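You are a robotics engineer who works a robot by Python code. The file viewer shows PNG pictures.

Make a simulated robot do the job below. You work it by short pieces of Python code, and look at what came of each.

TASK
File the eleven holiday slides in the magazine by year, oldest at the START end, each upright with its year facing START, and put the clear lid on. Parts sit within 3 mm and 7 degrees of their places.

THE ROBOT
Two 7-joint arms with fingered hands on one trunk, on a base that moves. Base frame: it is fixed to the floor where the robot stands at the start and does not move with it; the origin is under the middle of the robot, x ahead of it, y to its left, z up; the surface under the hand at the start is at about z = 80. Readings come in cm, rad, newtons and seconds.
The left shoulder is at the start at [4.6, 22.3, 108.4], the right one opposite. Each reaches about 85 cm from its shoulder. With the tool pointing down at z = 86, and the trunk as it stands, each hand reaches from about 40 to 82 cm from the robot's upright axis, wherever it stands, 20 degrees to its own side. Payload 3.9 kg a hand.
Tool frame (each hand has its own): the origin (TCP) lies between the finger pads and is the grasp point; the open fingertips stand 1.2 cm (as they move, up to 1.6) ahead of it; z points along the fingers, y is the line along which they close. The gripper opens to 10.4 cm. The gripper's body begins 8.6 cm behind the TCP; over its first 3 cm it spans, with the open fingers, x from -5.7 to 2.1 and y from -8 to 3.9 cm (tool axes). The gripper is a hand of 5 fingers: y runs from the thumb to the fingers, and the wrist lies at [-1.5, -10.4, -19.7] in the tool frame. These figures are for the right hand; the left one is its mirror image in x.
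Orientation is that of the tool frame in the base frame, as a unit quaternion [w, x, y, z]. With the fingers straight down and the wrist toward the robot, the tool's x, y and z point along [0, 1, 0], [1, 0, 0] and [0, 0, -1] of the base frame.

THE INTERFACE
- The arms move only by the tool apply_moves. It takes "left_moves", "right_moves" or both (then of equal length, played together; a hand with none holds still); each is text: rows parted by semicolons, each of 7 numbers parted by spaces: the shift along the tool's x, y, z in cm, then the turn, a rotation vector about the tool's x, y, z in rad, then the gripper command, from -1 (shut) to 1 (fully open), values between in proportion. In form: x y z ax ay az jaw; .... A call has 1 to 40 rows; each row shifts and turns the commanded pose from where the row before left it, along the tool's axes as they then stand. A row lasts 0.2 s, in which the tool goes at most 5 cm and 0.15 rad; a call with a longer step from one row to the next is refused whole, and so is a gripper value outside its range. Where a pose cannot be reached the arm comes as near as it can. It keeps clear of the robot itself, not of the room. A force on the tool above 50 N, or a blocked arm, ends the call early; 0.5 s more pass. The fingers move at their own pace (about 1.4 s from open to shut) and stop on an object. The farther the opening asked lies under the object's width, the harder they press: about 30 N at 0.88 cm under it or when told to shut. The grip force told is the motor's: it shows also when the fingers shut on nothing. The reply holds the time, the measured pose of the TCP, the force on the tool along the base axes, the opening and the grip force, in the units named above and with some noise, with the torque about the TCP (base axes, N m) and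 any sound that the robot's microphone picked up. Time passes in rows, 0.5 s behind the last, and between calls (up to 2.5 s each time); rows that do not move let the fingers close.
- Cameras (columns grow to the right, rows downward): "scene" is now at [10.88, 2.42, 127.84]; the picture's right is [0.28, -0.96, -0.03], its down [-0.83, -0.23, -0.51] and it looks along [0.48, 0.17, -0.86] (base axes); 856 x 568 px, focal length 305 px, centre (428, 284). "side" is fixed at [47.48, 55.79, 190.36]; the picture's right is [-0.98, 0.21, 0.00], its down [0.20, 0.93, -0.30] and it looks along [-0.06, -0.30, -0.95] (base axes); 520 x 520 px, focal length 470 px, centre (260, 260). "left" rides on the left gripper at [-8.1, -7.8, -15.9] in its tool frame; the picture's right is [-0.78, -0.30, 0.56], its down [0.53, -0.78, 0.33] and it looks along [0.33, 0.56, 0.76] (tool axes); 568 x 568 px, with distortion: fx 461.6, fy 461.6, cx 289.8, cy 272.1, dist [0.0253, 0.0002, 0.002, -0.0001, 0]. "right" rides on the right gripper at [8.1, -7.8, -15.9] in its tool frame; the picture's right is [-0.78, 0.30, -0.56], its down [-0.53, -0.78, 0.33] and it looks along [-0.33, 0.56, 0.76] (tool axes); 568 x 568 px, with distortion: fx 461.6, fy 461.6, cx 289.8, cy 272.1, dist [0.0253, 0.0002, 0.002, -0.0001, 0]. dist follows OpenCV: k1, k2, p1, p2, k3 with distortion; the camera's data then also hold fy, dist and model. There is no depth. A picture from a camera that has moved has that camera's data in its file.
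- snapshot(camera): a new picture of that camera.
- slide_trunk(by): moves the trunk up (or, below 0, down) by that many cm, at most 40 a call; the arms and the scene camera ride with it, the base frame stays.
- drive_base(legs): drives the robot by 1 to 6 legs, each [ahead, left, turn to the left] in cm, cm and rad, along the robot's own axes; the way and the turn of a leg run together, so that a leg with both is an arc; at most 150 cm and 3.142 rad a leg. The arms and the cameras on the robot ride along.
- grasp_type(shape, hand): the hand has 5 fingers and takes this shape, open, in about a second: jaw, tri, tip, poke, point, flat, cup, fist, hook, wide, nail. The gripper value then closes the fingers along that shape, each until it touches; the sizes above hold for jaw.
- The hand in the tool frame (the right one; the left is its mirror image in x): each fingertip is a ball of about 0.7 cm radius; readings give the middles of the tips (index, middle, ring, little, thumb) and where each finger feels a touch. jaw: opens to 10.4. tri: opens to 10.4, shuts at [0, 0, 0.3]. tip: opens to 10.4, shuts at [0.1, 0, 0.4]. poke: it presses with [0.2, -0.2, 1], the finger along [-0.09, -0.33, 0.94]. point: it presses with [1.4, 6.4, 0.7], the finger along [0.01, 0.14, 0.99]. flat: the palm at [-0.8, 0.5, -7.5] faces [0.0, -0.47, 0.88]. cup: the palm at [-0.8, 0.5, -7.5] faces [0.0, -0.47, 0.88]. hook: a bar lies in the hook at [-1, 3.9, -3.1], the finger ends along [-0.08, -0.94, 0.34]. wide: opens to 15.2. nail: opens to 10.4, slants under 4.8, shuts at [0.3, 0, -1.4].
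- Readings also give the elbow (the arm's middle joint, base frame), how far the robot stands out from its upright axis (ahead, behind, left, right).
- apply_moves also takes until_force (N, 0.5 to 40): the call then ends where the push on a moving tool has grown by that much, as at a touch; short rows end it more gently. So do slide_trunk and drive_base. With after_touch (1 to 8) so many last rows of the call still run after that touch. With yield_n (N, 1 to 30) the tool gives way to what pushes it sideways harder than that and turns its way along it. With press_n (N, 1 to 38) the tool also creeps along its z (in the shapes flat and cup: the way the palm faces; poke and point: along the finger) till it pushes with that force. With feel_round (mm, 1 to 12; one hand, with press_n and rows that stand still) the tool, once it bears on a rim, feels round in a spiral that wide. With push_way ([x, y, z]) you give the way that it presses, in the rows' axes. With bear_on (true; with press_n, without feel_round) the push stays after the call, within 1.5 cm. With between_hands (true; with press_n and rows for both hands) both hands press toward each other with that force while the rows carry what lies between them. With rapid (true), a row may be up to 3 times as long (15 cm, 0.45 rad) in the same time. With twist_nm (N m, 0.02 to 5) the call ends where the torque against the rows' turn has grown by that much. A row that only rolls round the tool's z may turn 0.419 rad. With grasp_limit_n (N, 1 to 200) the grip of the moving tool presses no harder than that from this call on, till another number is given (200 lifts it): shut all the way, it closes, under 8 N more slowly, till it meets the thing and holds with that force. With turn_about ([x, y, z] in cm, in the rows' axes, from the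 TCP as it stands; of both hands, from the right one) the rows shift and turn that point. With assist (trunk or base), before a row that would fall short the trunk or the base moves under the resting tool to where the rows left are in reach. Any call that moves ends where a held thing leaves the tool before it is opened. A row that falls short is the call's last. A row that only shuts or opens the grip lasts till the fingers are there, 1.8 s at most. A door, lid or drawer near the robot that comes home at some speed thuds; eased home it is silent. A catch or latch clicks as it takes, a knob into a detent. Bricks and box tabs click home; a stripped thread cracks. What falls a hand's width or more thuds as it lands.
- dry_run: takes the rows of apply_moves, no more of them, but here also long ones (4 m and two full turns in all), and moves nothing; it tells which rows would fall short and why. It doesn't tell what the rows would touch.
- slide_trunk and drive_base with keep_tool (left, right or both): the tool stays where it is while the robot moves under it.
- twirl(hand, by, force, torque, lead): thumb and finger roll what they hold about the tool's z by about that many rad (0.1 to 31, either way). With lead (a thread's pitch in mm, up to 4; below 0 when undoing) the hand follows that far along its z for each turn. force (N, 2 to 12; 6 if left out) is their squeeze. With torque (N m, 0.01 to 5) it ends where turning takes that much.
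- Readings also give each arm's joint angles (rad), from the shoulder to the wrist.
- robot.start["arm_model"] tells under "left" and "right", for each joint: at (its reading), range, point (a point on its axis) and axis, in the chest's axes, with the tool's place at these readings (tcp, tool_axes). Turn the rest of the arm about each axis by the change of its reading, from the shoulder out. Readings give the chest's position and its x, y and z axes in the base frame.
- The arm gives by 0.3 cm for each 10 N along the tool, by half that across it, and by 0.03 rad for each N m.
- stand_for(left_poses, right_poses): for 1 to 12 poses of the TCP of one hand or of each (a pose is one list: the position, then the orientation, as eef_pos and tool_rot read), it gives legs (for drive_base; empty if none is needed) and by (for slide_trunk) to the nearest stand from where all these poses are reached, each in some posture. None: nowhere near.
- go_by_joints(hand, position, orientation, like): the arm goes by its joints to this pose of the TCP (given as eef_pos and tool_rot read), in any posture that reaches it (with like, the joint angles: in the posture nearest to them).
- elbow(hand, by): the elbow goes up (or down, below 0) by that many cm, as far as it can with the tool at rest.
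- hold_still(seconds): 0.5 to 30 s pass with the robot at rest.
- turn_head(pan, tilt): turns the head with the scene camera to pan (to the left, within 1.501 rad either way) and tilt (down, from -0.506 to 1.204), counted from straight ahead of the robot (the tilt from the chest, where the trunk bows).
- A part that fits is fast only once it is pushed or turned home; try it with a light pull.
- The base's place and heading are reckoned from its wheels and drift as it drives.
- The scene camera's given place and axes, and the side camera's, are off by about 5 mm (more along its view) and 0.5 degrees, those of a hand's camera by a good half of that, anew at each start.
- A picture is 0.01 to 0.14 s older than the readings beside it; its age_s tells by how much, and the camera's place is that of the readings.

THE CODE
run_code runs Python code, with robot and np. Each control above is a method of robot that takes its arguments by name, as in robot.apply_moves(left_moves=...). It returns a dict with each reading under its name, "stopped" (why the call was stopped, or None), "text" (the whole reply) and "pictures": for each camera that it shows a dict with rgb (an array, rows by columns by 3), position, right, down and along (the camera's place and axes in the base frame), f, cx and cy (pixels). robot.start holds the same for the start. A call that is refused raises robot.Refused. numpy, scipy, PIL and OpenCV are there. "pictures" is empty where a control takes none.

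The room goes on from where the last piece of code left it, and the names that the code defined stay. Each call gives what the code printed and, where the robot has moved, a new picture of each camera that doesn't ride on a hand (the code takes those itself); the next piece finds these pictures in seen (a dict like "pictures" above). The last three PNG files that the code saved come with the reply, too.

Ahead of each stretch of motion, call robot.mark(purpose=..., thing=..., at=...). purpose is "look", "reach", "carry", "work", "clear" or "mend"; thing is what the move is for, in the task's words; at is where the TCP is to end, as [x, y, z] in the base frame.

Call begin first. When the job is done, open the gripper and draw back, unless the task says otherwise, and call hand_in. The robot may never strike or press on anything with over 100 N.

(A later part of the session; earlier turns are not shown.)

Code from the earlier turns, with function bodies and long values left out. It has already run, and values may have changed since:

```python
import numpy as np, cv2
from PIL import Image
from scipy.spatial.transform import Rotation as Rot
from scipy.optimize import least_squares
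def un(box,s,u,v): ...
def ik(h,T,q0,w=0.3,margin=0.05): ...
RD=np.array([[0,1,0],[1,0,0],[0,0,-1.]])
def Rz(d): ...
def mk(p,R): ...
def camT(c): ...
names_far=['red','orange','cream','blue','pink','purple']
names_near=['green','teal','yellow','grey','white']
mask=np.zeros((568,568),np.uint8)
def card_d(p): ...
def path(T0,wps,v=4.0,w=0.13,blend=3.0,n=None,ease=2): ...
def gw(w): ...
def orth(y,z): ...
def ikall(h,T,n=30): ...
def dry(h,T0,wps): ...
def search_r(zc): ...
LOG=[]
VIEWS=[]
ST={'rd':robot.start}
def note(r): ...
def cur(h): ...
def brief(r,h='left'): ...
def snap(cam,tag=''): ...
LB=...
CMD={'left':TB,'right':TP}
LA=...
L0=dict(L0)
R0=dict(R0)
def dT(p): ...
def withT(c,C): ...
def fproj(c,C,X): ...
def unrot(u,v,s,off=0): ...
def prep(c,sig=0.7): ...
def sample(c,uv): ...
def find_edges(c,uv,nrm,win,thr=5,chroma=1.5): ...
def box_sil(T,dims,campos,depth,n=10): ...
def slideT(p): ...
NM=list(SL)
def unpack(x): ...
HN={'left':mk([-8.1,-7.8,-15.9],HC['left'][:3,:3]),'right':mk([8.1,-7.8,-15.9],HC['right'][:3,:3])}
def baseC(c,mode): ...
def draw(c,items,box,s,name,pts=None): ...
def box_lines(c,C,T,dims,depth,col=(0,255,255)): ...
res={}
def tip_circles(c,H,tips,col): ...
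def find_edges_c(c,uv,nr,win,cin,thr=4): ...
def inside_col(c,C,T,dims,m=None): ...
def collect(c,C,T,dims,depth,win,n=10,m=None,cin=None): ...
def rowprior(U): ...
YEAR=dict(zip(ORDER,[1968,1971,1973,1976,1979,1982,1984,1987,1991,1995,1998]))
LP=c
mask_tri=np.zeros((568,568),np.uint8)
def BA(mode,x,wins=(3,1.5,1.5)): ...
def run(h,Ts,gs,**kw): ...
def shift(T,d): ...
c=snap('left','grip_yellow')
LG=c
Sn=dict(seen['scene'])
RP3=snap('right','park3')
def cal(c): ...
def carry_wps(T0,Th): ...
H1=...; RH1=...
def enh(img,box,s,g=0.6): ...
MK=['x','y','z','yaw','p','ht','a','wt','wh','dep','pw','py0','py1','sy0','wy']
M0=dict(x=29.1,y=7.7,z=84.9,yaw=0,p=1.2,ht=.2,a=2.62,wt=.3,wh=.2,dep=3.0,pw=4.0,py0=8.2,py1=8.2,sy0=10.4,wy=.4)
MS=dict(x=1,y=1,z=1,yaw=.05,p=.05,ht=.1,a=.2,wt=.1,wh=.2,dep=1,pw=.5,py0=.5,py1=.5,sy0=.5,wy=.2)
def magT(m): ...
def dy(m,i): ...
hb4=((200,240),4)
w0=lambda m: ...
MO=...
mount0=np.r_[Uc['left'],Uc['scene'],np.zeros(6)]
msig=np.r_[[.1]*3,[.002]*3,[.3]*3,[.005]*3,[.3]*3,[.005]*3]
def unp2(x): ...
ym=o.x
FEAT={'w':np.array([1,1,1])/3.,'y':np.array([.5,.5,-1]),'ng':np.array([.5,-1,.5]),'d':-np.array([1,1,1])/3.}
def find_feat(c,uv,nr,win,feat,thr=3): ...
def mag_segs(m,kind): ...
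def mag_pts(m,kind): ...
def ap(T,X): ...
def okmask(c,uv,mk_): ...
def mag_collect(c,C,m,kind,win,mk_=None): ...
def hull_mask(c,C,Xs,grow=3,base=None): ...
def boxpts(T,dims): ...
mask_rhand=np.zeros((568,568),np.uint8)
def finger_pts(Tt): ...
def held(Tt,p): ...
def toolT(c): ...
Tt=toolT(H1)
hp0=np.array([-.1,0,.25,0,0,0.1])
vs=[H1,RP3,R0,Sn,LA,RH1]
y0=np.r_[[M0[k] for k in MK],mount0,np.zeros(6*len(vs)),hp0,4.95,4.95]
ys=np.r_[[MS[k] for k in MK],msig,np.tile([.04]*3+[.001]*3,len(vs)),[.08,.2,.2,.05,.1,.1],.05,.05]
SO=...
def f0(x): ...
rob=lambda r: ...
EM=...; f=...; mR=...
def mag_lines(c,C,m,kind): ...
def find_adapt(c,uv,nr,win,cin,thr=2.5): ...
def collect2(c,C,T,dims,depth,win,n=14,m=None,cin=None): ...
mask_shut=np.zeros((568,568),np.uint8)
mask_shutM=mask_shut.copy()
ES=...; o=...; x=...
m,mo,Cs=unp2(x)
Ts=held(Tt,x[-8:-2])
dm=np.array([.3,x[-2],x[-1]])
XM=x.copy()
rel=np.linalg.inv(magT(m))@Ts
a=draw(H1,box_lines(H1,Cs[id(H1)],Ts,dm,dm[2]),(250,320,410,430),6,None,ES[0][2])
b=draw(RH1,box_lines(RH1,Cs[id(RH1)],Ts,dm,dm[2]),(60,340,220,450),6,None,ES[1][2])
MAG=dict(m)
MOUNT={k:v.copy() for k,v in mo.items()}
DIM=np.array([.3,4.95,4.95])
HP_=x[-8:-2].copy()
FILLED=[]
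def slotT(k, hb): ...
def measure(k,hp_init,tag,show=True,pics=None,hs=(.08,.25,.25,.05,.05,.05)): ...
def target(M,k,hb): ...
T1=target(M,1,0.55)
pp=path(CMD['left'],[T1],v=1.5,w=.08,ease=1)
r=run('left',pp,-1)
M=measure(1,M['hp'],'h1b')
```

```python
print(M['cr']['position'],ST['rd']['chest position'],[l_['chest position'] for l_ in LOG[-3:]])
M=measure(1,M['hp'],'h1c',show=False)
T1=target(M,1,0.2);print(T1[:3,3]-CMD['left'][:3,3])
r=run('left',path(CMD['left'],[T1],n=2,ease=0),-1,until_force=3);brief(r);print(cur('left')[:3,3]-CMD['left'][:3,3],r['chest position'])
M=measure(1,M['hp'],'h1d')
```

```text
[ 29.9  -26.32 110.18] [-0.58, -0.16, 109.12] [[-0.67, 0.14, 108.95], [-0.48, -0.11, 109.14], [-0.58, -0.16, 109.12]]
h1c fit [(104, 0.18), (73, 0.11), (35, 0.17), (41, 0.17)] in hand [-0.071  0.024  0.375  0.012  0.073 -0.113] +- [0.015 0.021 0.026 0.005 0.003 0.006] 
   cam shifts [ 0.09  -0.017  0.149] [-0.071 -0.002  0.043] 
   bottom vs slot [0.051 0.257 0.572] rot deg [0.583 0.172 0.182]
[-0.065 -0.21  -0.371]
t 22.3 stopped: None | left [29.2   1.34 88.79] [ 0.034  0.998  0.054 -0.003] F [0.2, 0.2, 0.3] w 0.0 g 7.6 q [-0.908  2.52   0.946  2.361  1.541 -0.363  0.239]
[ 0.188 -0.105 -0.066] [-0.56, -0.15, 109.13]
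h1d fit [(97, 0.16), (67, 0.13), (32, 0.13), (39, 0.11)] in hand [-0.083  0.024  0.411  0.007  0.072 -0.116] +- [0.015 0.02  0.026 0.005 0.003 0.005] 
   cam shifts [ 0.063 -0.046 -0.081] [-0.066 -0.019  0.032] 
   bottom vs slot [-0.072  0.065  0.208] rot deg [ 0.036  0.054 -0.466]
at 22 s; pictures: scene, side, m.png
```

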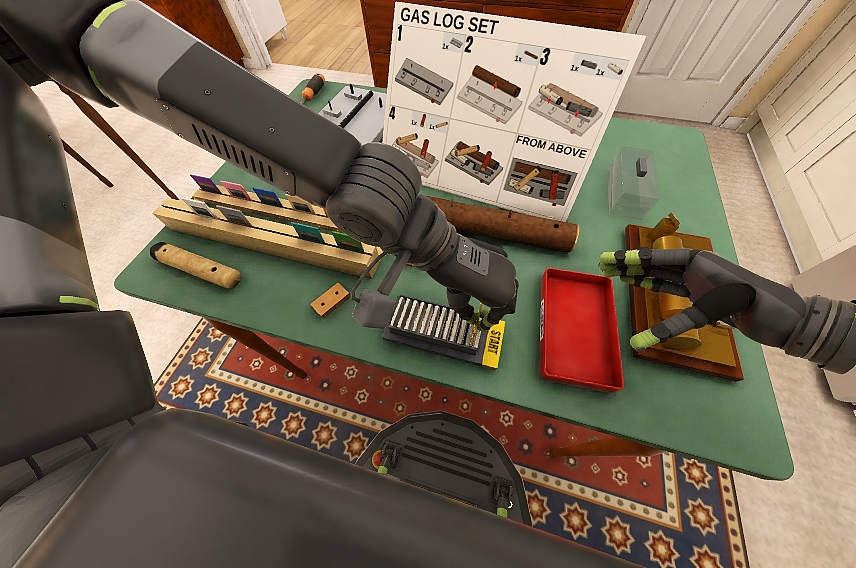

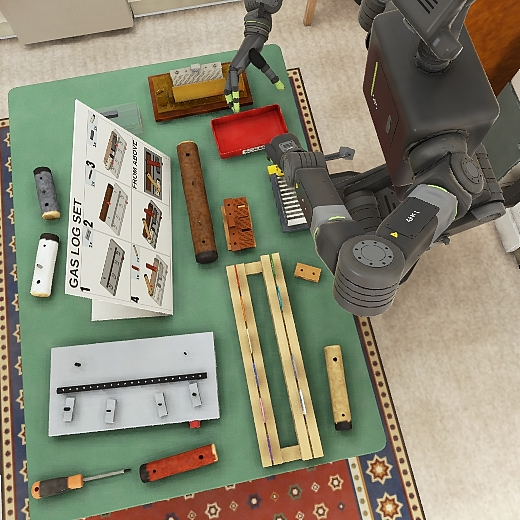

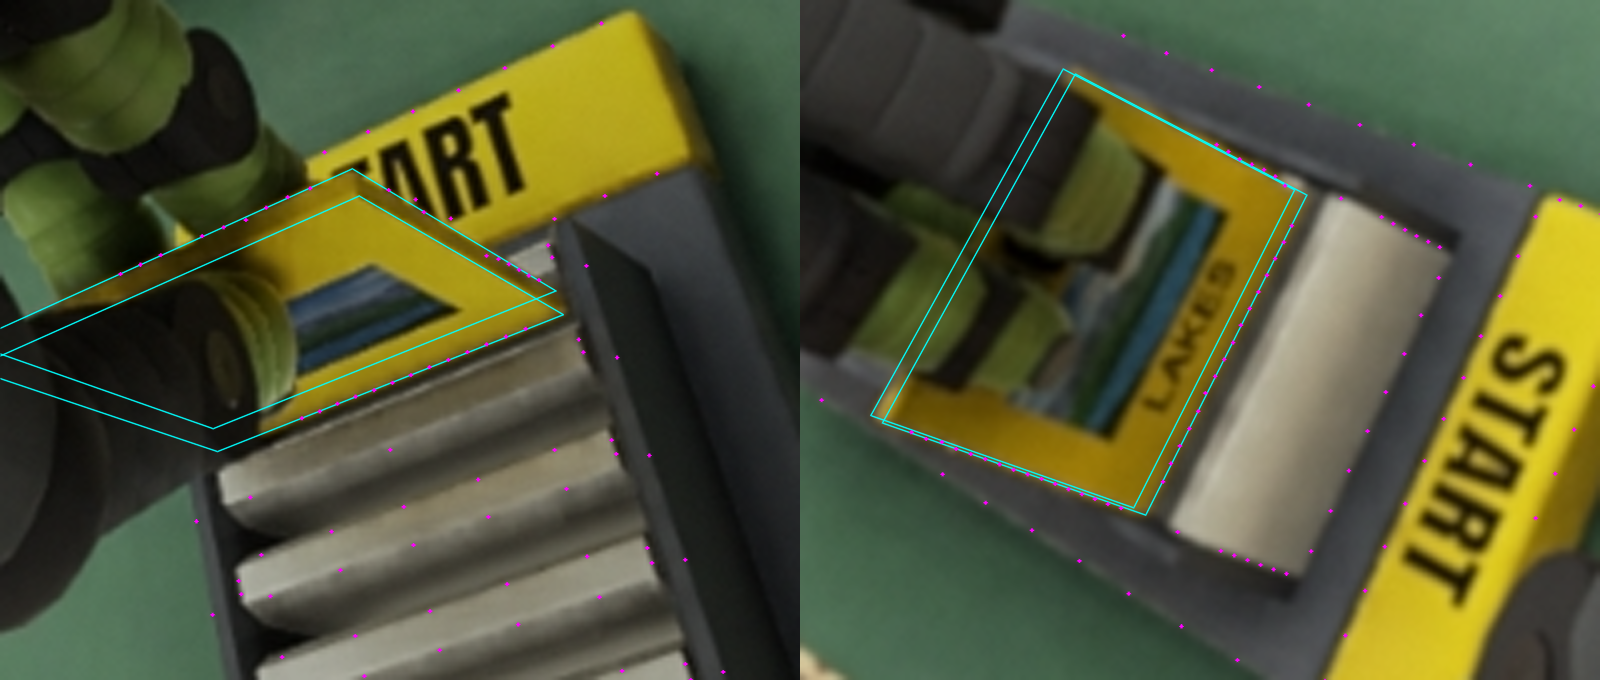

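```python
T1=shift(CMD['left'],[0.06,-0.05,-0.1]);z0=cur('left')[2,3]
Ts_=[T1]+[shift(T1,[0,0,-d]) for d in (0.3,0.65,1.05,1.45,1.85,2.2,2.45,2.65,2.8,2.92)]
r=run('left',Ts_,-1,until_force=2.5);brief(r);print('down',z0-r['left_eef_pos'][2],r['left_touch'])
c=snap('left','in1');cr=snap('right','in1')
Image.fromarray(np.hstack([enh(c['rgb'],(250,280,450,450),4,1),enh(cr['rgb'],(90,345,260,515),4,1)])).save('a.png')
```

```text
STOPPED clock: 24.1
left_eef_pos: [29.36, 1.27, 87.56]
left_tool_rot: [0.034, 0.998, 0.054, -0.003]
left_wrist_force: [-0.1, -1.2, 0.8]
left_torque: [0.0, -0.01, 0.03]
left_gripper_width: 0.0
left_grasp_force: 7.4
left_shape: tri
left_fingertips: [[-0.97, 0.26, 0.44], [0.91, 0.45, 0.17], [2.51, -0.41, -6.52], [3.71, -0.61, -7.09], [-0.11, -0.37, 0.19]]
left_joint angles: [-0.937, 2.536, 0.925, 2.356, 1.445, -0.344, 0.307]
left_elbow: [29.55, 39.72, 121.34]
right_eef_pos: [33.49, -14.23, 95.28]
right_tool_rot: [-0.455, 0.555, 0.631, 0.294]
right_wrist_force: [-0.1, 0.2, 0.1]
right_torque: [-0.01, 0.0, 0.01]
right_gripper_width: 10.35
right_grasp_force: 0.0
right_shape: jaw
right_fingertips: [[0.63, 5.85, 0.34], [-1.04, 5.86, 0.45], [-2.8, 5.89, -0.02], [-4.28, 5.7, -1.95], [0.06, -5.88, 0.2]]
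right_joint angles: [1.71, 1.534, -1.805, 2.354, -0.941, 0.398, -2.59]
right_elbow: [7.57, -54.86, 107.95]
left joints allow a turn about the tool's z of: [0.0, 0.0]
trunk travel left (down, up): [-20.5, 18.6]
robot x, y, heading: [0.2, 0.04, -0.006]
stands out: [41.8, 41.9, 47.1, 61.9]
chest position: [-0.57, -0.17, 109.12]
chest axes: [[0.9936, 0.0001, -0.1134], [0.0, 1.0, 0.001], [0.1134, -0.001, 0.9936]]
head pan, tilt: [0.29, 0.923]
stopped in row 6 (left hand): the force on the tool changed by as much as was asked; the commanded pose now lies on the row's line, as far along as the tool got
t 24.1 stopped: stopped in row 6 (left hand): the force on the tool changed by as much as was asked; the commanded pose now lies on the row's line, as far along as the tool got | left [29.36  1.27 87.56] [ 0.034  0.998  0.054 -0.003] F [-0.1, -1.2, 0.8] w 0.0 g 7.4 q [-0.937  2.536  0.925  2.356  1.445 -0.344  0.307]
Traceback (most recent call last):
  File "code34", line 4, in <module>
    r=run('left',Ts_,-1,until_force=2.5);brief(r);print('down',z0-r['left_eef_pos'][2],r['left_touch'])
                                                                                       ~^^^^^^^^^^^^^^
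KeyError: 'left_touch'
at 24 s; pictures: scene, side
```

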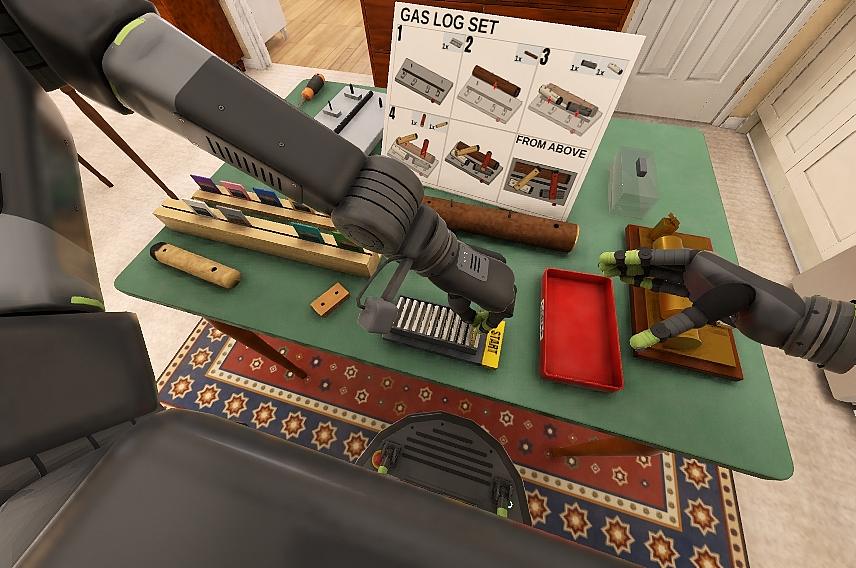

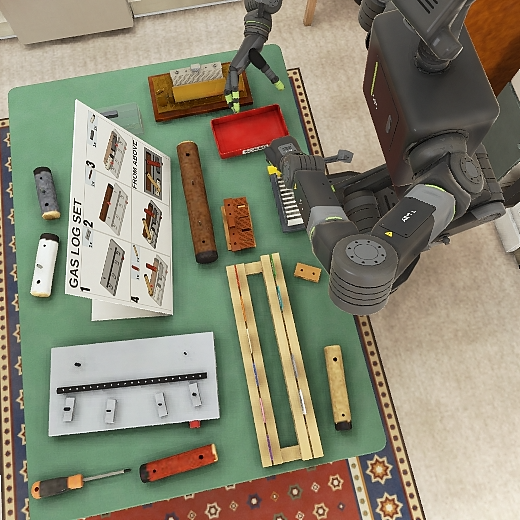

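```python
c=snap('left','in1');cr=snap('right','in1')
Cl=camT(c)@dT(MOUNT['left']);Cr=camT(cr)@dT(MOUNT['right']);Ts=magT(MAG)@slotT(1,-MAG['dep'])
a=draw(c,box_lines(c,Cl,Ts,DIM,2.4),(250,280,450,450),4,None);b=draw(cr,box_lines(cr,Cr,Ts,DIM,2.4),(90,345,260,515),4,None)
Image.fromarray(np.hstack([a,b])).save('a.png')
Image.fromarray(np.hstack([enh(c['rgb'],(250,280,450,450),4,.8),enh(cr['rgb'],(90,345,260,515),4,.8)])).save('b.png')
```

```text
at 24 s; pictures: a.png, b.png
```

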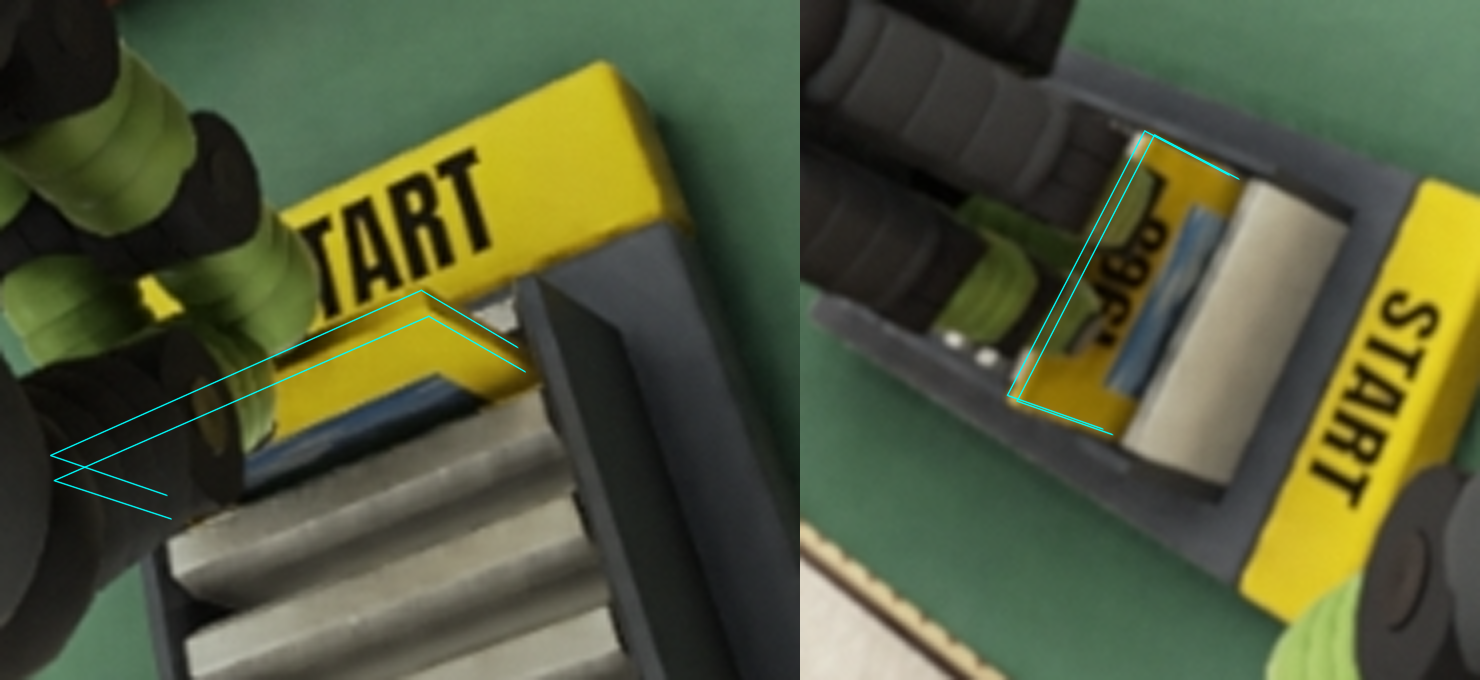

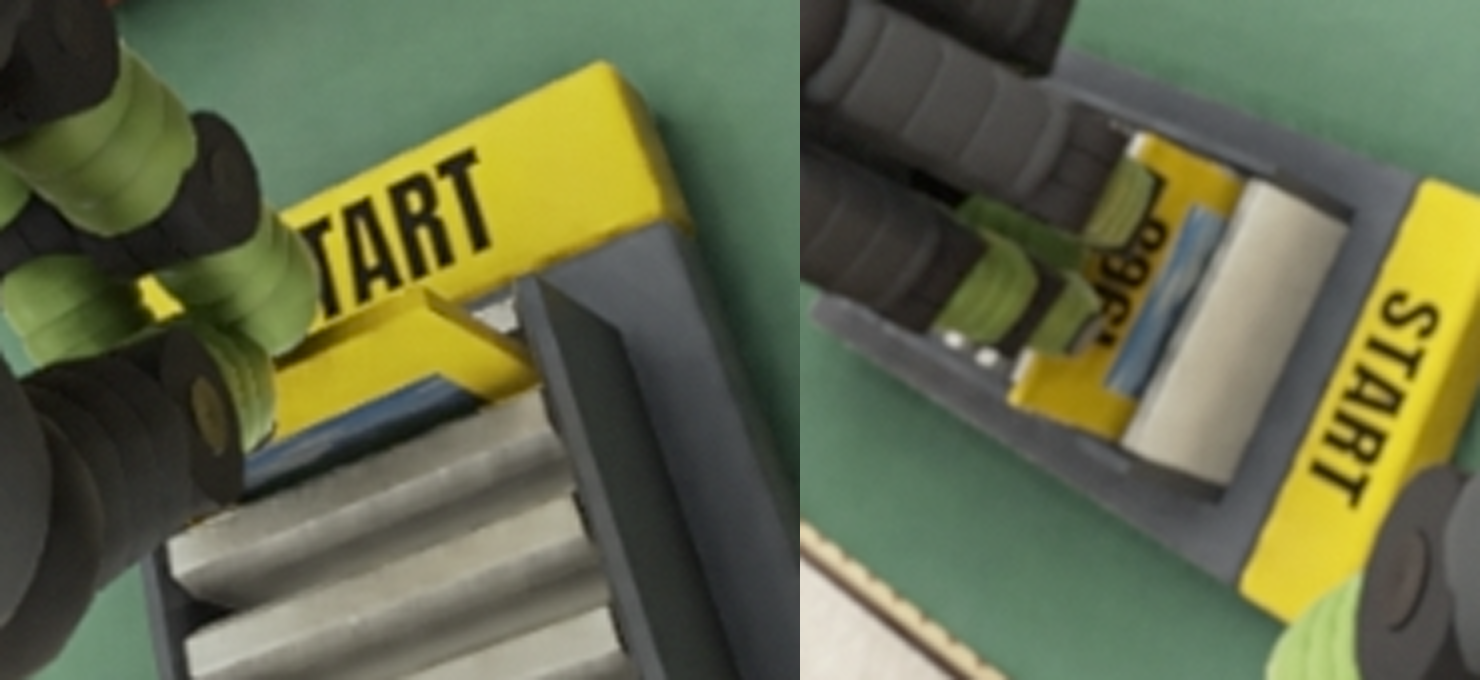

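```python
FILLED=[1]
CMD['left']=mk(cur('left')[:3,3]-[0.25,-0.1,-0.03],T1[:3,:3])
LG['mask']=mask_shutM
vis_sets=[(L0,['red','blue','green','teal','yellow','grey']),(LA,['red','orange','cream','green','teal','yellow','grey','blue']),(LB,['purple','pink','blue','white']),(LP,['red','orange','teal','yellow']),(LG,['teal','orange'])]
U=unpack(res['cam']);xr0=np.r_[np.concatenate([U['sl'][n] for n in NM]),np.zeros(6*len(vis_sets)),MOUNT['left']]
sr=np.r_[np.tile([.5,.5,.5,.01,.02],11),np.tile([.06]*3+[.0015]*3,len(vis_sets)),[.06]*3+[.0015]*3]
def unr(x): return {'sl':{n:x[5*i:5*i+5] for i,n in enumerate(NM)}},{id(c):camT(c)@dT(x[-6:])@dT(x[55+6*i:61+6*i]) for i,(c,_) in enumerate(vis_sets)}
x=xr0.copy()
for win in (4,2.5,1.5,1.5):
    U,Cs=unr(x);E=[(c,n,*collect2(c,Cs[id(c)],slideT(U['sl'][n]),DIM,3.6,win,8,c.get('mask'))) for c,ns in vis_sets for n in ns]
    def f(x):
        U,Cs=unr(x);Ts={n:slideT(U['sl'][n]) for n in NM}
        f.r=[((fproj(c,Cs[id(c)],ap(Ts[n],lp*DIM))-uv)*nr).sum(1) for c,n,lp,uv,nr in E if len(lp)]
        return np.r_[rob(np.concatenate(f.r)/.4)*.7,rowprior(U),(x-xr0)/sr]
    o=least_squares(f,x);x=o.x
U,Cs=unr(x);print(o.cost,np.median(np.abs(np.concatenate(f.r))),x[-6:],x[55:-6].reshape(-1,6))
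for n in NM: print(n,U['sl'][n])
RACK={n:U['sl'][n].copy() for n in NM}
HPN=np.array([-.08,.03,.38,.01,.07,-.114])
def tool_for(Ts,hp=None): return Ts@np.linalg.inv(held(np.eye(4),HPN if hp is None else hp))
for k,n in ((2,'blue'),(6,'pink'),(9,'teal'),(11,'purple')):
    Tg=tool_for(slideT(np.r_[RACK[n][:3],0,-.011]));Th=tool_for(magT(MAG)@slotT(k,0.8));w,bl=carry_wps(Tg,Th)
    print(k,n,dry('left',CMD['left'],[shift(CMD['left'],[0,0,7]),w[1],w[0],Tg]+w+[shift(Th,[0,0,-2])]),ik('left',Th,np.array(ST['rd']['left_joint angles'])))
```

```text
45.929914477455625 0.13158485428193434 [-0.072 -0.35  -0.378  0.007  0.006 -0.   ] [[ 0.008 -0.031 -0.022  0.     0.    -0.   ]
 [-0.008  0.045 -0.003 -0.001  0.     0.001]
 [-0.045 -0.031  0.053  0.001 -0.001  0.   ]
 [ 0.012 -0.038  0.076  0.     0.     0.001]
 [-0.008  0.03   0.    -0.001 -0.001 -0.   ]]
red [46.717 25.445 85.721  0.007 -0.011]
orange [46.781 33.085 85.741 -0.007 -0.012]
cream [46.868 40.715 85.743 -0.    -0.01 ]
blue [46.943 48.343 85.728  0.005 -0.013]
pink [47.023 55.938 85.74  -0.021 -0.011]
purple [47.093 63.566 85.721  0.006 -0.007]
green [38.16  25.516 88.927  0.003 -0.013]
teal [38.244 33.166 88.916 -0.002 -0.012]
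yellow [38.333 40.793 88.92   0.007 -0.013]
grey [38.386 48.414 88.9    0.01  -0.014]
white [38.529 56.028 88.946 -0.004 -0.013]
2 blue every row is in reach (array([-0.911,  2.464,  0.966,  2.365,  1.626, -0.401,  0.142]), np.float64(5.316046938949126e-05))
6 pink every row is in reach (array([-0.941,  2.24 ,  0.98 ,  2.4  ,  1.776, -0.518, -0.14 ]), np.float64(9.39595186251103e-05))
9 teal every row is in reach (array([-0.953,  2.077,  0.99 ,  2.406,  1.875, -0.619, -0.333]), np.float64(0.00010943873001903469))
11 purple every row is in reach (array([-0.951,  1.975,  0.991,  2.4  ,  1.935, -0.69 , -0.453]), np.float64(0.00011539621684945025))
at 24 s; pictures: scene, side
```

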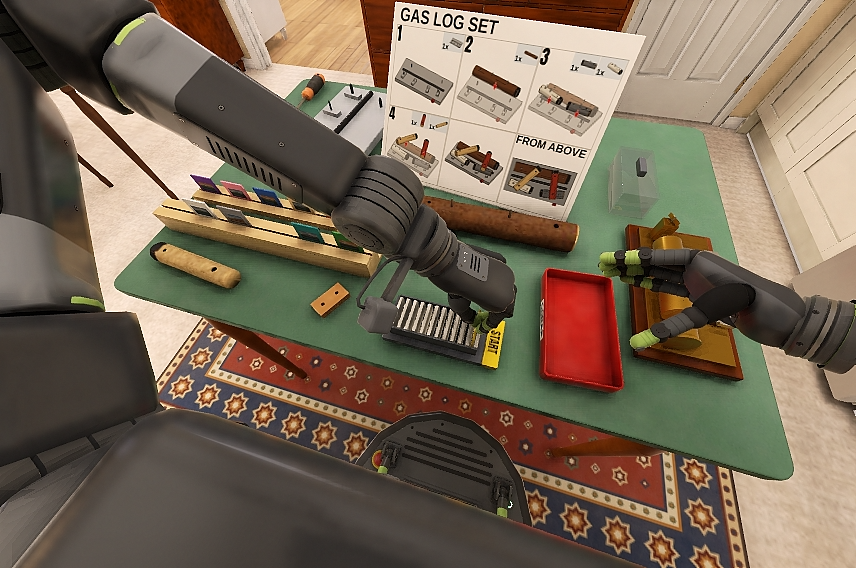

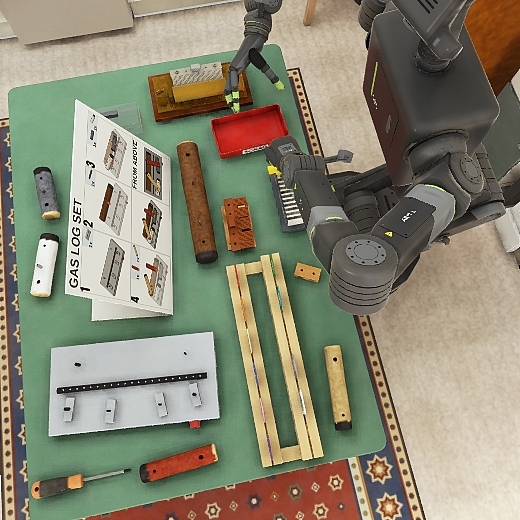

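```python
OFFR=np.array([.25,.1,-.14]);OPEN=gw(2.4)
def grasp_pose(n): return tool_for(slideT(np.r_[RACK[n][:3],0,-.012]))
def go_pre(n,g0):
    Tg=grasp_pose(n);Tp=shift(Tg,np.array([0,0,2.6])-OFFR);T0=CMD['left'];p=T0[:3,3];e=Tp[:3,3]
    up=shift(T0,[0,0,93.0-p[2]])
    mid=mk([max(33,(p[0]+e[0])/2-1),(p[1]+e[1])/2+1,95.0],Rz(-45)@RD)
    top=shift(Tp,[-.3,-.8,max(93.6-e[2],2.0)])
    pp=path(T0,[up,mid,top,Tp],blend=[2.2,8,2.5],v=4.2,w=.135,ease=3)
    gs=np.interp(np.arange(len(pp)),[1,6],[g0,OPEN])
    low=min(T[2,3] for T in pp if 35<T[0,3]<42.5 and T[1,3]>20) if n in names_far else None
    robot.mark(purpose='reach',thing='slide %d (%s)'%(YEAR[n],n),at=[round(float(v),2) for v in Tg[:3,3]])
    r=run('left',pp,gs);brief(r);print('rows',len(pp),'lowest over near row',low);return r
LEFT=[n for n in NM if n!='yellow']
def measure_rack(n,show=True):
    c=snap('left','pre_'+n);B=camT(c)@dT(MOUNT['left']);x=np.zeros(8);s_=np.array([.2,.2,.08,.002,.002,.002,.06,.08])
    def st(x):
        C=mk(B[:3,3]+x[:3],Rot.from_rotvec(x[3:6]).as_matrix()@B[:3,:3]);S={k:slideT(RACK[k]) for k in LEFT};S[n]=shift(S[n],[x[6],x[7],0]);return C,S
    for win in (5,3,1.5,1.5):
        C,S=st(x);E=[]
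        for k in LEFT:
            Y=np.linalg.inv(C)@S[k][:,3]
            if Y[2]<8 or abs(Y[0]/Y[2])>.7 or abs(Y[1]/Y[2])>.7: continue
            occ=[boxpts(S[j],DIM*[1,1,.8]) for j in LEFT if j in names_near and k in names_far and (np.linalg.inv(C)@S[j][:,3])[2]>8]
            mm=hull_mask(c,C,occ,3,mask_tri)
            if okmask(c,fproj(c,C,ap(S[k],np.array([[0,y,-z] for y in (-2.1,2.1) for z in (.5,1.5,2.5)]))),mm).sum()<2: continue
            e=collect2(c,C,S[k],DIM,3.5,win,10,mm)
            if len(e[0]): E.append((k,*e))
        def f(x):
            C,S=st(x);f.r=[((fproj(c,C,ap(S[k],lp*DIM))-uv)*nr).sum(1) for k,lp,uv,nr in E]
            return np.r_[rob(np.concatenate(f.r)/.4)*.7,x/s_]
        x=least_squares(f,x).x
    f(x);C,S=st(x);Tt=C@np.linalg.inv(B)@toolT(c)
    want=tool_for(slideT(np.r_[S[n][:3,3],0,-.012]));d=want[:3,3]-Tt[:3,3]
    print(n,[(e[0],len(a),round(float(np.median(np.abs(a))),2)) for e,a in zip(E,f.r)],'shift',x[:3],x[6:],'to go',d,'tool-cmd',Tt[:3,3]-CMD['left'][:3,3])
    if show: draw(c,sum([box_lines(c,C,S[e[0]],DIM,3.9) for e in E],[]),(200,150,568,520),2.5,'r.png',np.vstack([e[2] for e in E]))
    return d
go_pre('blue',-1)
d=measure_rack('blue')
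```

```text
t 28.8 stopped: None | left [46.89 48.22 88.06] [0.028 0.671 0.74  0.019] F [-0.8, -0.9, 0.4] w 2.5 g 0.0 q [-0.468  1.581  0.524  1.841  1.257 -0.857  0.503]
rows 18 lowest over near row 94.30805160130332
blue [('cream', 30, 0.29), ('blue', 10, 0.17), ('purple', 9, 0.15)] shift [ 0.268  0.144 -0.402] [-0.003  0.007] to go [-0.154 -0.053 -2.212] tool-cmd [ 0.4    0.161 -0.528]
at 29 s; pictures: scene, side, r.png
```

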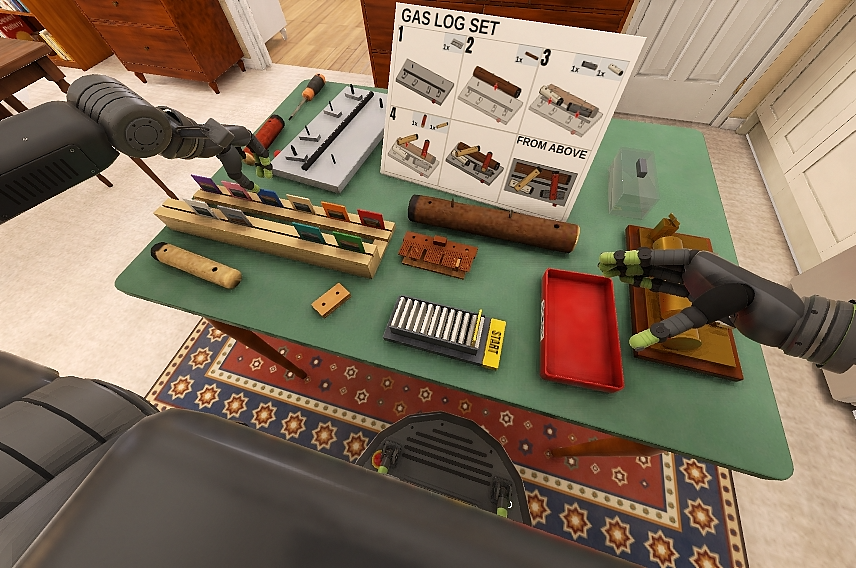

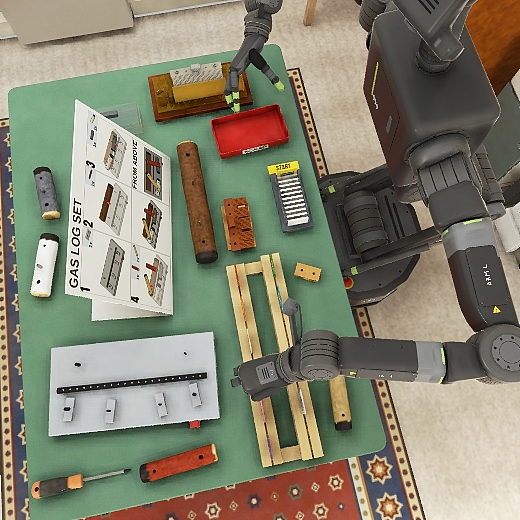

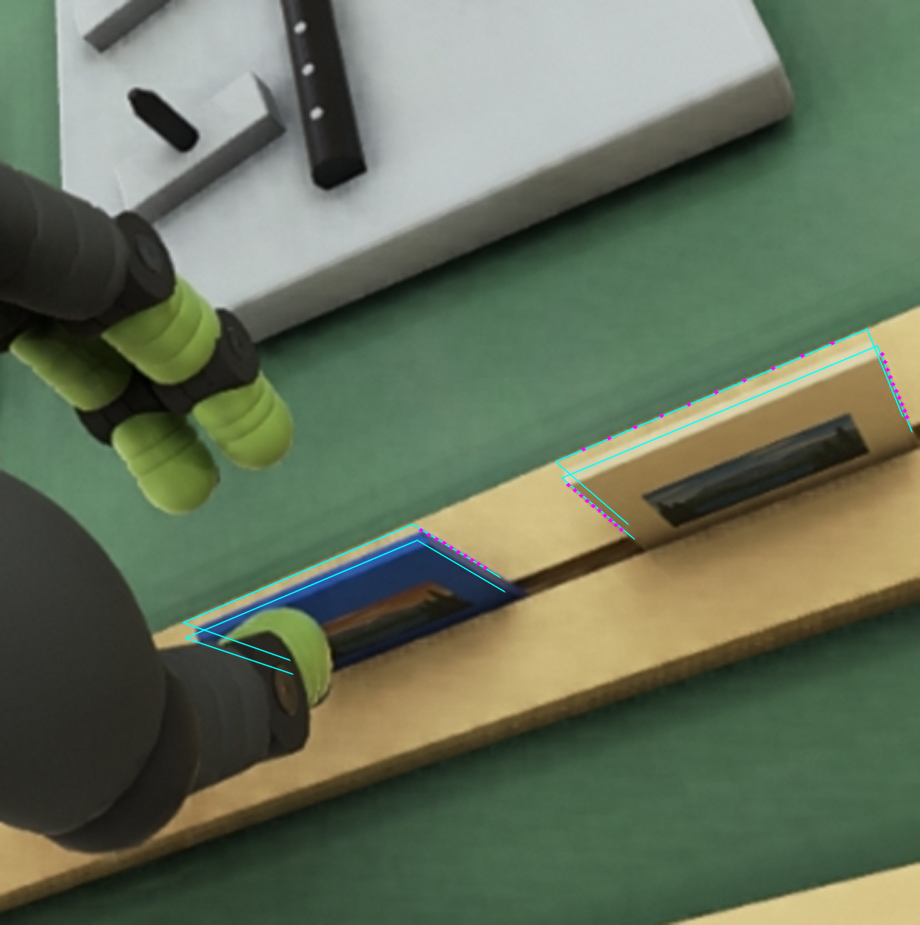

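```python
def collect_in(c,C,T,dims,win,n=10,m=None):
    e=T[:3,:3].T@(C[:3,3]-T[:3,3]);sx=np.sign(e[0])
    lp=np.array([(sx/2,a-.5,0) for a in np.linspace(.1,.9,n)]);X=ap(T,lp*dims);uv=fproj(c,C,X);d=fproj(c,C,X+.01*T[:3,1])-uv
    d/=np.linalg.norm(d,axis=1)[:,None];nr=np.c_[-d[:,1],d[:,0]];nr*=np.sign(((fproj(c,C,X-.01*T[:3,2])-uv)*nr).sum(1))[:,None]
    off,ok=find_feat(c,uv,nr,win,np.tile(FEAT['w'],(n,1)),4);ok&=okmask(c,uv,m)
    p=uv+off[:,None]*nr;a=sample(c,p+1.8*nr);b=sample(c,p-1.8*nr);cin=inside_col(c,C,T,dims,m)
    nz=lambda v:v/np.linalg.norm(v,axis=-1,keepdims=True)
    ok&=(nz(a)@nz(cin)>np.cos(np.radians(10)))&(nz(b)@nz(cin)>np.cos(np.radians(16)))
    return lp[ok],p[ok],nr[ok]
def measure_rack(n,show=True):
    c=snap('left','pre_'+n);B=camT(c)@dT(MOUNT['left']);x=np.zeros(8);s_=np.array([.15,.15,.05,.0015,.0015,.0015,.06,.08])
    def st(x):
        C=mk(B[:3,3]+x[:3],Rot.from_rotvec(x[3:6]).as_matrix()@B[:3,:3]);S={k:slideT(RACK[k]) for k in LEFT};S[n]=shift(S[n],[x[6],x[7],0]);return C,S
    for win in (3,2,1.5,1.5):
        C,S=st(x);E=[]
        for k in LEFT:
            Y=np.linalg.inv(C)@S[k][:,3]
            if Y[2]<8 or abs(Y[0]/Y[2])>.7 or abs(Y[1]/Y[2])>.7 or abs(RACK[k][1]-RACK[n][1]+5)>14: continue
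            occ=[boxpts(S[j],DIM*[1,1,.8]) for j in LEFT if j in names_near and k in names_far and (np.linalg.inv(C)@S[j][:,3])[2]>8]
            mm=hull_mask(c,C,occ,3,mask_tri)
            if okmask(c,fproj(c,C,ap(S[k],np.array([[0,y,-z] for y in (-2.1,2.1) for z in (.5,1.5,2.5)]))),mm).sum()<2: continue
            e=collect2(c,C,S[k],DIM,3.5,win,10,mm)
            if k=='cream': e=tuple(a[e[0][:,2]<0] for a in e)
            e=tuple(np.vstack(p) for p in zip(e,collect_in(c,C,S[k],DIM,win,12,mm)))
            if len(e[0]): E.append((k,*e))
        def f(x):
            C,S=st(x);f.r=[((fproj(c,C,ap(S[k],lp*DIM))-uv)*nr).sum(1) for k,lp,uv,nr in E]
            return np.r_[rob(np.concatenate(f.r)/.5)*.5,x/s_]
        x=least_squares(f,x).x
    f(x);C,S=st(x);Tt=C@np.linalg.inv(B)@toolT(c)
    want=tool_for(slideT(np.r_[S[n][:3,3],0,-.012]));d=want[:3,3]-Tt[:3,3]
    print(n,[(e[0],len(a),round(float(np.median(np.abs(a))),2)) for e,a in zip(E,f.r)],'shift',x[:3],x[6:],'to go',d,'tool-cmd',Tt[:3,3]-CMD['left'][:3,3])
    if show: draw(c,sum([box_lines(c,C,S[e[0]],DIM,3.9) for e in E],[]),(230,230,568,460),3,'r.png',np.vstack([e[2] for e in E]))
    return d
d=measure_rack('blue')
```

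```text
blue [('cream', 9, 0.09), ('blue', 7, 0.1)] shift [ 0.051 -0.002 -0.   ] [-0.021  0.046] to go [ 0.057  0.113 -2.619] tool-cmd [ 0.172  0.033 -0.121]
at 29 s; pictures: r.png
```

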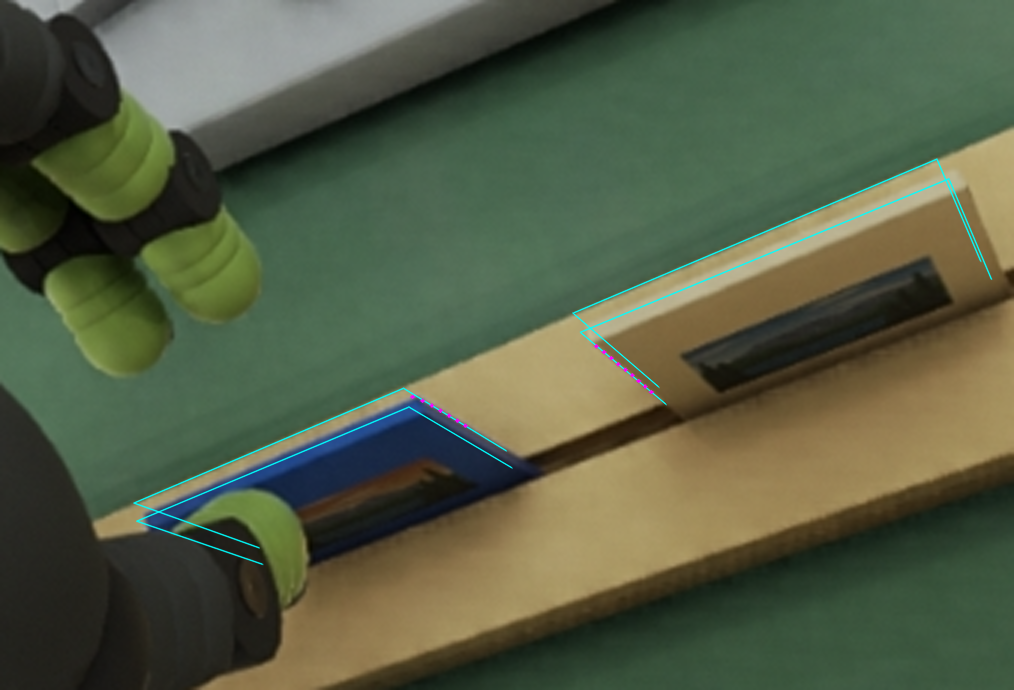

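```python
for v in VIEWS[-2:]: print(v['age_s'],v['position'],toolT(v)[:3,3])
print(ST['rd']['left_eef_pos'],CMD['left'][:3,3])
def coarse(c,B,names,rng_=(.6,.6,.6),st=.1,prior=(.3,.3,.2),mm=None):
    items=[]
    for k in names:
        T=slideT(RACK[k]);lp,tg=box_sil(T,DIM,B[:3,3],3.2,8);ni=len(lp)
        lp=np.vstack([lp,[(-.5,a-.5,0) for a in np.linspace(.1,.9,10)]]);tg=np.vstack([tg,[(0,1,0)]*10])
        X=ap(T,lp*DIM);uv=fproj(c,B,X);d=fproj(c,B,X+.01*tg@T[:3,:3].T)-uv;d/=np.linalg.norm(d,axis=1)[:,None];nr=np.c_[-d[:,1],d[:,0]]
        ctr=fproj(c,B,ap(T,np.array([[0,0,-2.5]])))[0];nr*=np.sign(((uv-ctr)*nr).sum(1))[:,None]
        ok=okmask(c,uv,mm)
        if k=='cream': ok&=~((np.arange(len(lp))<ni)&(lp[:,2]==0))
        inn=np.arange(len(lp))>=ni
        items.append((X[ok],nr[ok],inn[ok],np.tile(inside_col(c,B,T,DIM,mm),(ok.sum(),1))))
    X,nr,inn,cin=[np.concatenate(a) for a in zip(*items)]
    G=np.array(np.meshgrid(*[np.arange(-a,a+1e-6,st) for a in rng_],indexing='ij')).reshape(3,-1).T
    uv=fproj(c,B,(X[None]-G[:,None]).reshape(-1,3)).reshape(len(G),-1,2)
    o=sample(c,uv+1.3*nr);i=sample(c,uv-1.3*nr)
    nz=lambda v:v/np.linalg.norm(v,axis=-1,keepdims=True)
    hi=np.exp(-(np.degrees(np.arccos(np.clip((nz(i)*nz(cin)).sum(-1),-1,1)))/12)**2);ho=np.exp(-(np.degrees(np.arccos(np.clip((nz(o)*nz(cin)).sum(-1),-1,1)))/16)**2)
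    sc=np.where(inn,np.clip((o-i).mean(-1),0,25)/25*hi*ho,np.clip(np.linalg.norm(o-i,axis=-1),0,50)/50*hi).sum(1)
    sc=sc-.5*((G/prior)**2).sum(1)*.5
    j=np.argsort(-sc)[:4];return G[j],sc[j],len(X)
c=VIEWS[-1];B=camT(c)@dT(MOUNT['left'])
print(coarse(c,B,['blue','cream'],mm=mask_tri))
print(coarse(VIEWS[-2],B,['blue','cream'],mm=mask_tri,prior=(1,1,1)))
```

```text
0.087 [ 38.91  39.58 103.46] [46.921 48.253 87.973]
0.087 [ 38.91  39.58 103.46] [46.921 48.253 87.973]
[46.89, 48.22, 88.06] [46.802 48.218 88.095]
(array([[ 0.3,  0.1, -0. ],
       [ 0.4,  0.1, -0.2],
       [ 0.4,  0.1, -0.3],
       [ 0.3,  0.1, -0.1]]), array([38.685, 36.574, 35.541, 35.024]), 52)
(array([[ 0.3,  0.1, -0. ],
       [ 0.4,  0.1, -0.2],
       [ 0.4,  0.1, -0.3],
       [ 0.3,  0.1, -0.1]]), array([39.857, 39.086, 37.92 , 36.128]), 52)
at 29 s; pictures: none, as the robot has not moved
```

```python
def measure_rack(n,show=True):
    c=snap('left','pre_'+n);B=camT(c)@dT(MOUNT['left']);x=np.zeros(8);s_=np.array([.25,.25,.08,.0015,.0015,.0015,.06,.08])
    def st(x):
        C=mk(B[:3,3]+x[:3],Rot.from_rotvec(x[3:6]).as_matrix()@B[:3,:3]);S={k:slideT(RACK[k]) for k in LEFT};S[n]=shift(S[n],[x[6],x[7],0]);return C,S
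    C,S=st(x);ks=[]
    for k in LEFT:
        Y=np.linalg.inv(C)@S[k][:,3]
        if Y[2]<8 or abs(Y[0]/Y[2])>.7 or abs(Y[1]/Y[2])>.7 or abs(RACK[k][1]-RACK[n][1]+5)>12.9: continue
        if okmask(c,fproj(c,C,ap(S[k],np.array([[0,y,-z] for y in (-2.1,2.1) for z in (.5,1.5,2.5)]))),mask_tri).sum()>=2: ks.append(k)
    G,sc,N=coarse(c,B,ks,(.7,.7,.2),mm=mask_tri,prior=(.3,.3,.08));x[:3]=G[0]
    for win in (2,1.5,1.5):
        C,S=st(x);E=[]
        for k in ks:
            e=collect2(c,C,S[k],DIM,3.5,win,10,mask_tri)
            if k=='cream': e=tuple(a[e[0][:,2]<0] for a in e)
            e=tuple(np.vstack(p) for p in zip(e,collect_in(c,C,S[k],DIM,win,12,mask_tri)))
            if len(e[0]): E.append((k,*e))
        def f(x):
            C,S=st(x);f.r=[((fproj(c,C,ap(S[k],lp*DIM))-uv)*nr).sum(1) for k,lp,uv,nr in E]
            return np.r_[rob(np.concatenate(f.r)/.5)*.4,x/s_]
        x=least_squares(f,x).x
    f(x);C,S=st(x);Tt=C@np.linalg.inv(B)@toolT(c)
    want=tool_for(slideT(np.r_[S[n][:3,3],0,-.012]));d=want[:3,3]-Tt[:3,3]
    print(n,'coarse',G[0],round(sc[0]/N,2),[(e[0],len(a),round(float(np.median(np.abs(a))),2)) for e,a in zip(E,f.r)],'shift',x[:3],x[6:],'to go',d,'tool-cmd',Tt[:3,3]-CMD['left'][:3,3])
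    if show: draw(c,sum([box_lines(c,C,S[e[0]],DIM,3.9) for e in E],[]),(230,230,568,460),3,'r.png',np.vstack([e[2] for e in E]))
    good=sum(len(a) for e,a in zip(E,f.r) if e[0]==n)>=12 and np.abs(d[:2]).max()<.6 and abs(d[2]+2.6)<.3
    return d,good
d,good=measure_rack('blue');print(good)
```

```text
blue coarse [0.3 0.1 0. ] 0.75 [('cream', 31, 0.24), ('blue', 26, 0.31)] shift [ 0.27   0.123 -0.04 ] [-0.016 -0.011] to go [-0.161 -0.07  -2.581] tool-cmd [ 0.395  0.159 -0.159]
True
at 29 s; pictures: r.png
```

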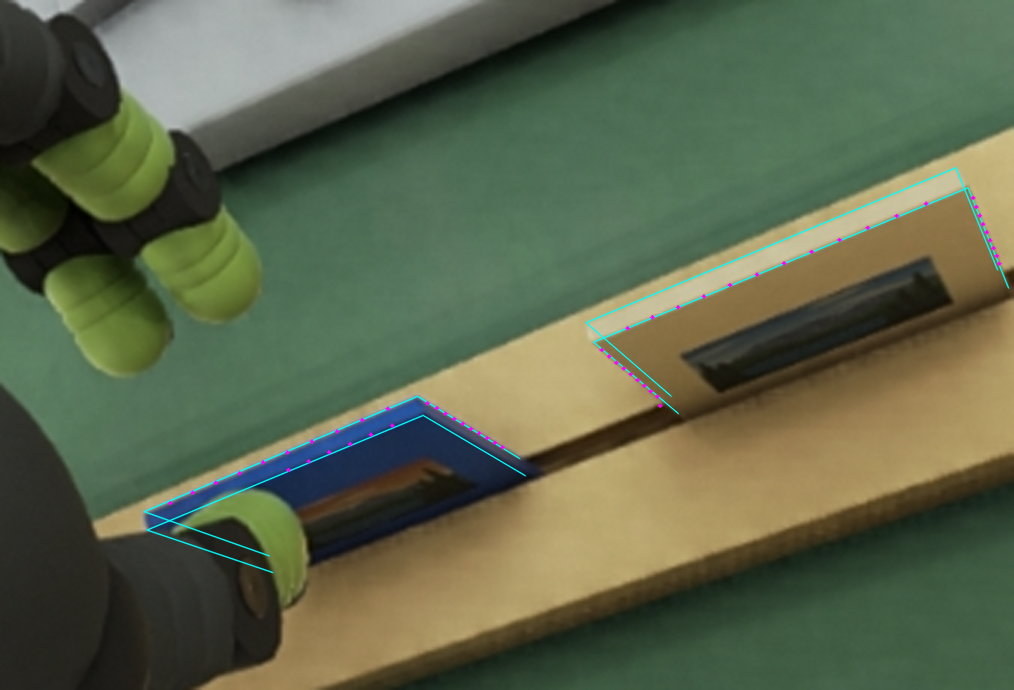

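```python
OFFM=np.array([.28,-.15,-.12])
def grip(n,d):
    Tg=shift(CMD['left'],d);pp=path(CMD['left'],[Tg],v=1.5,ease=1)
    r=run('left',pp+[Tg],[OPEN]*len(pp)+[-1],grasp_limit_n=8);brief(r);t=r.get('left_touch');print(r['left_fingertips'],t)
    return t is not None and t[4] is not None and (t[0] is not None or t[1] is not None)
def carry(n,k,hp):
    LEFT.remove(n)
    T0=CMD['left'];Th=shift(tool_for(magT(MAG)@slotT(k,0.9),hp),np.array([0,.12,0])-OFFM);p=T0[:3,3];e=Th[:3,3]
    up=shift(T0,[0,0,95.4-p[2]])
    mid=mk([max(33,(p[0]+e[0])/2),(p[1]+e[1])/2+1,96.3],Rz(-52)@RD)
    top=shift(Th,[0,1.6,3.8])
    pp=path(T0,[up,mid,top,Th],blend=[1.8,8,2.2],v=3.6,w=.13,ease=3)
    pp=pp[:-1]+path(pp[-2],[Th],n=2,ease=0)+[Th]
    # lowest slide corner while over the near row
    low=[boxpts(held(T,hp),DIM) for T in pp];low=[b[:,2].min() for b in low if b[:,0].min()<39.3 and b[:,0].max()>37.3 and b[:,1].max()>22]
    robot.mark(purpose='carry',thing='slide %d (%s)'%(YEAR[n],n),at=[round(float(v),2) for v in (e[0],e[1],e[2]-1.9)])
    r=run('left',pp,-1);brief(r);print('rows',len(pp),'low over near row',np.round(low,1),r['left_fingertips'],r.get('left_touch'))
    return r.get('left_touch') is not None
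if grip('blue',d):
    if carry('blue',2,HPN): M=measure(2,HPN,'h2')
```

```text
t 31.3 stopped: None | left [46.77 48.09 85.48] [0.028 0.671 0.74  0.019] F [0.6, 0.8, 0.1] w 0.1 g 8.3 q [-0.501  1.592  0.466  1.84   1.211 -0.775  0.546]
[[-0.92, 0.37, 0.47], [0.88, 0.56, 0.41], [2.49, -0.66, -5.75], [3.61, -0.79, -6.26], [-0.06, -1.06, 0.33]] [[-0.81, -0.19, 0.37], [0.96, 0.07, 0.37], None, None, [-0.2, -0.38, 0.29]]
t 36.9 stopped: None | left [29.41  2.88 89.59] [ 0.035  0.998  0.06  -0.005] F [0.6, 0.5, -0.1] w 0.14 g 8.3 q [-0.857  2.473  0.906  2.374  1.665 -0.353  0.115]
rows 23 low over near row [91.5 91.5 91.3 91.1] [[-0.92, 0.37, 0.47], [0.8, 0.33, 0.25], [2.49, -0.57, -6.57], [3.74, -0.46, -7.07], [0.01, -0.87, 0.23]] [[-0.86, -0.09, 0.32], [0.88, -0.17, 0.3], None, None, [-0.03, -0.37, 0.33]]
h2 fit [(104, 0.13), (70, 0.12), (25, 0.18), (23, 0.15)] in hand [-0.151  0.186  0.351 -0.003  0.098 -0.06 ] +- [0.034 0.027 0.07  0.008 0.004 0.007] 
   cam shifts [0.006 0.062 0.088] [-0.056 -0.019  0.006] 
   bottom vs slot [0.134 0.507 0.889] rot deg [1.494 1.222 3.454]
at 37 s; pictures: scene, side, m.png
```

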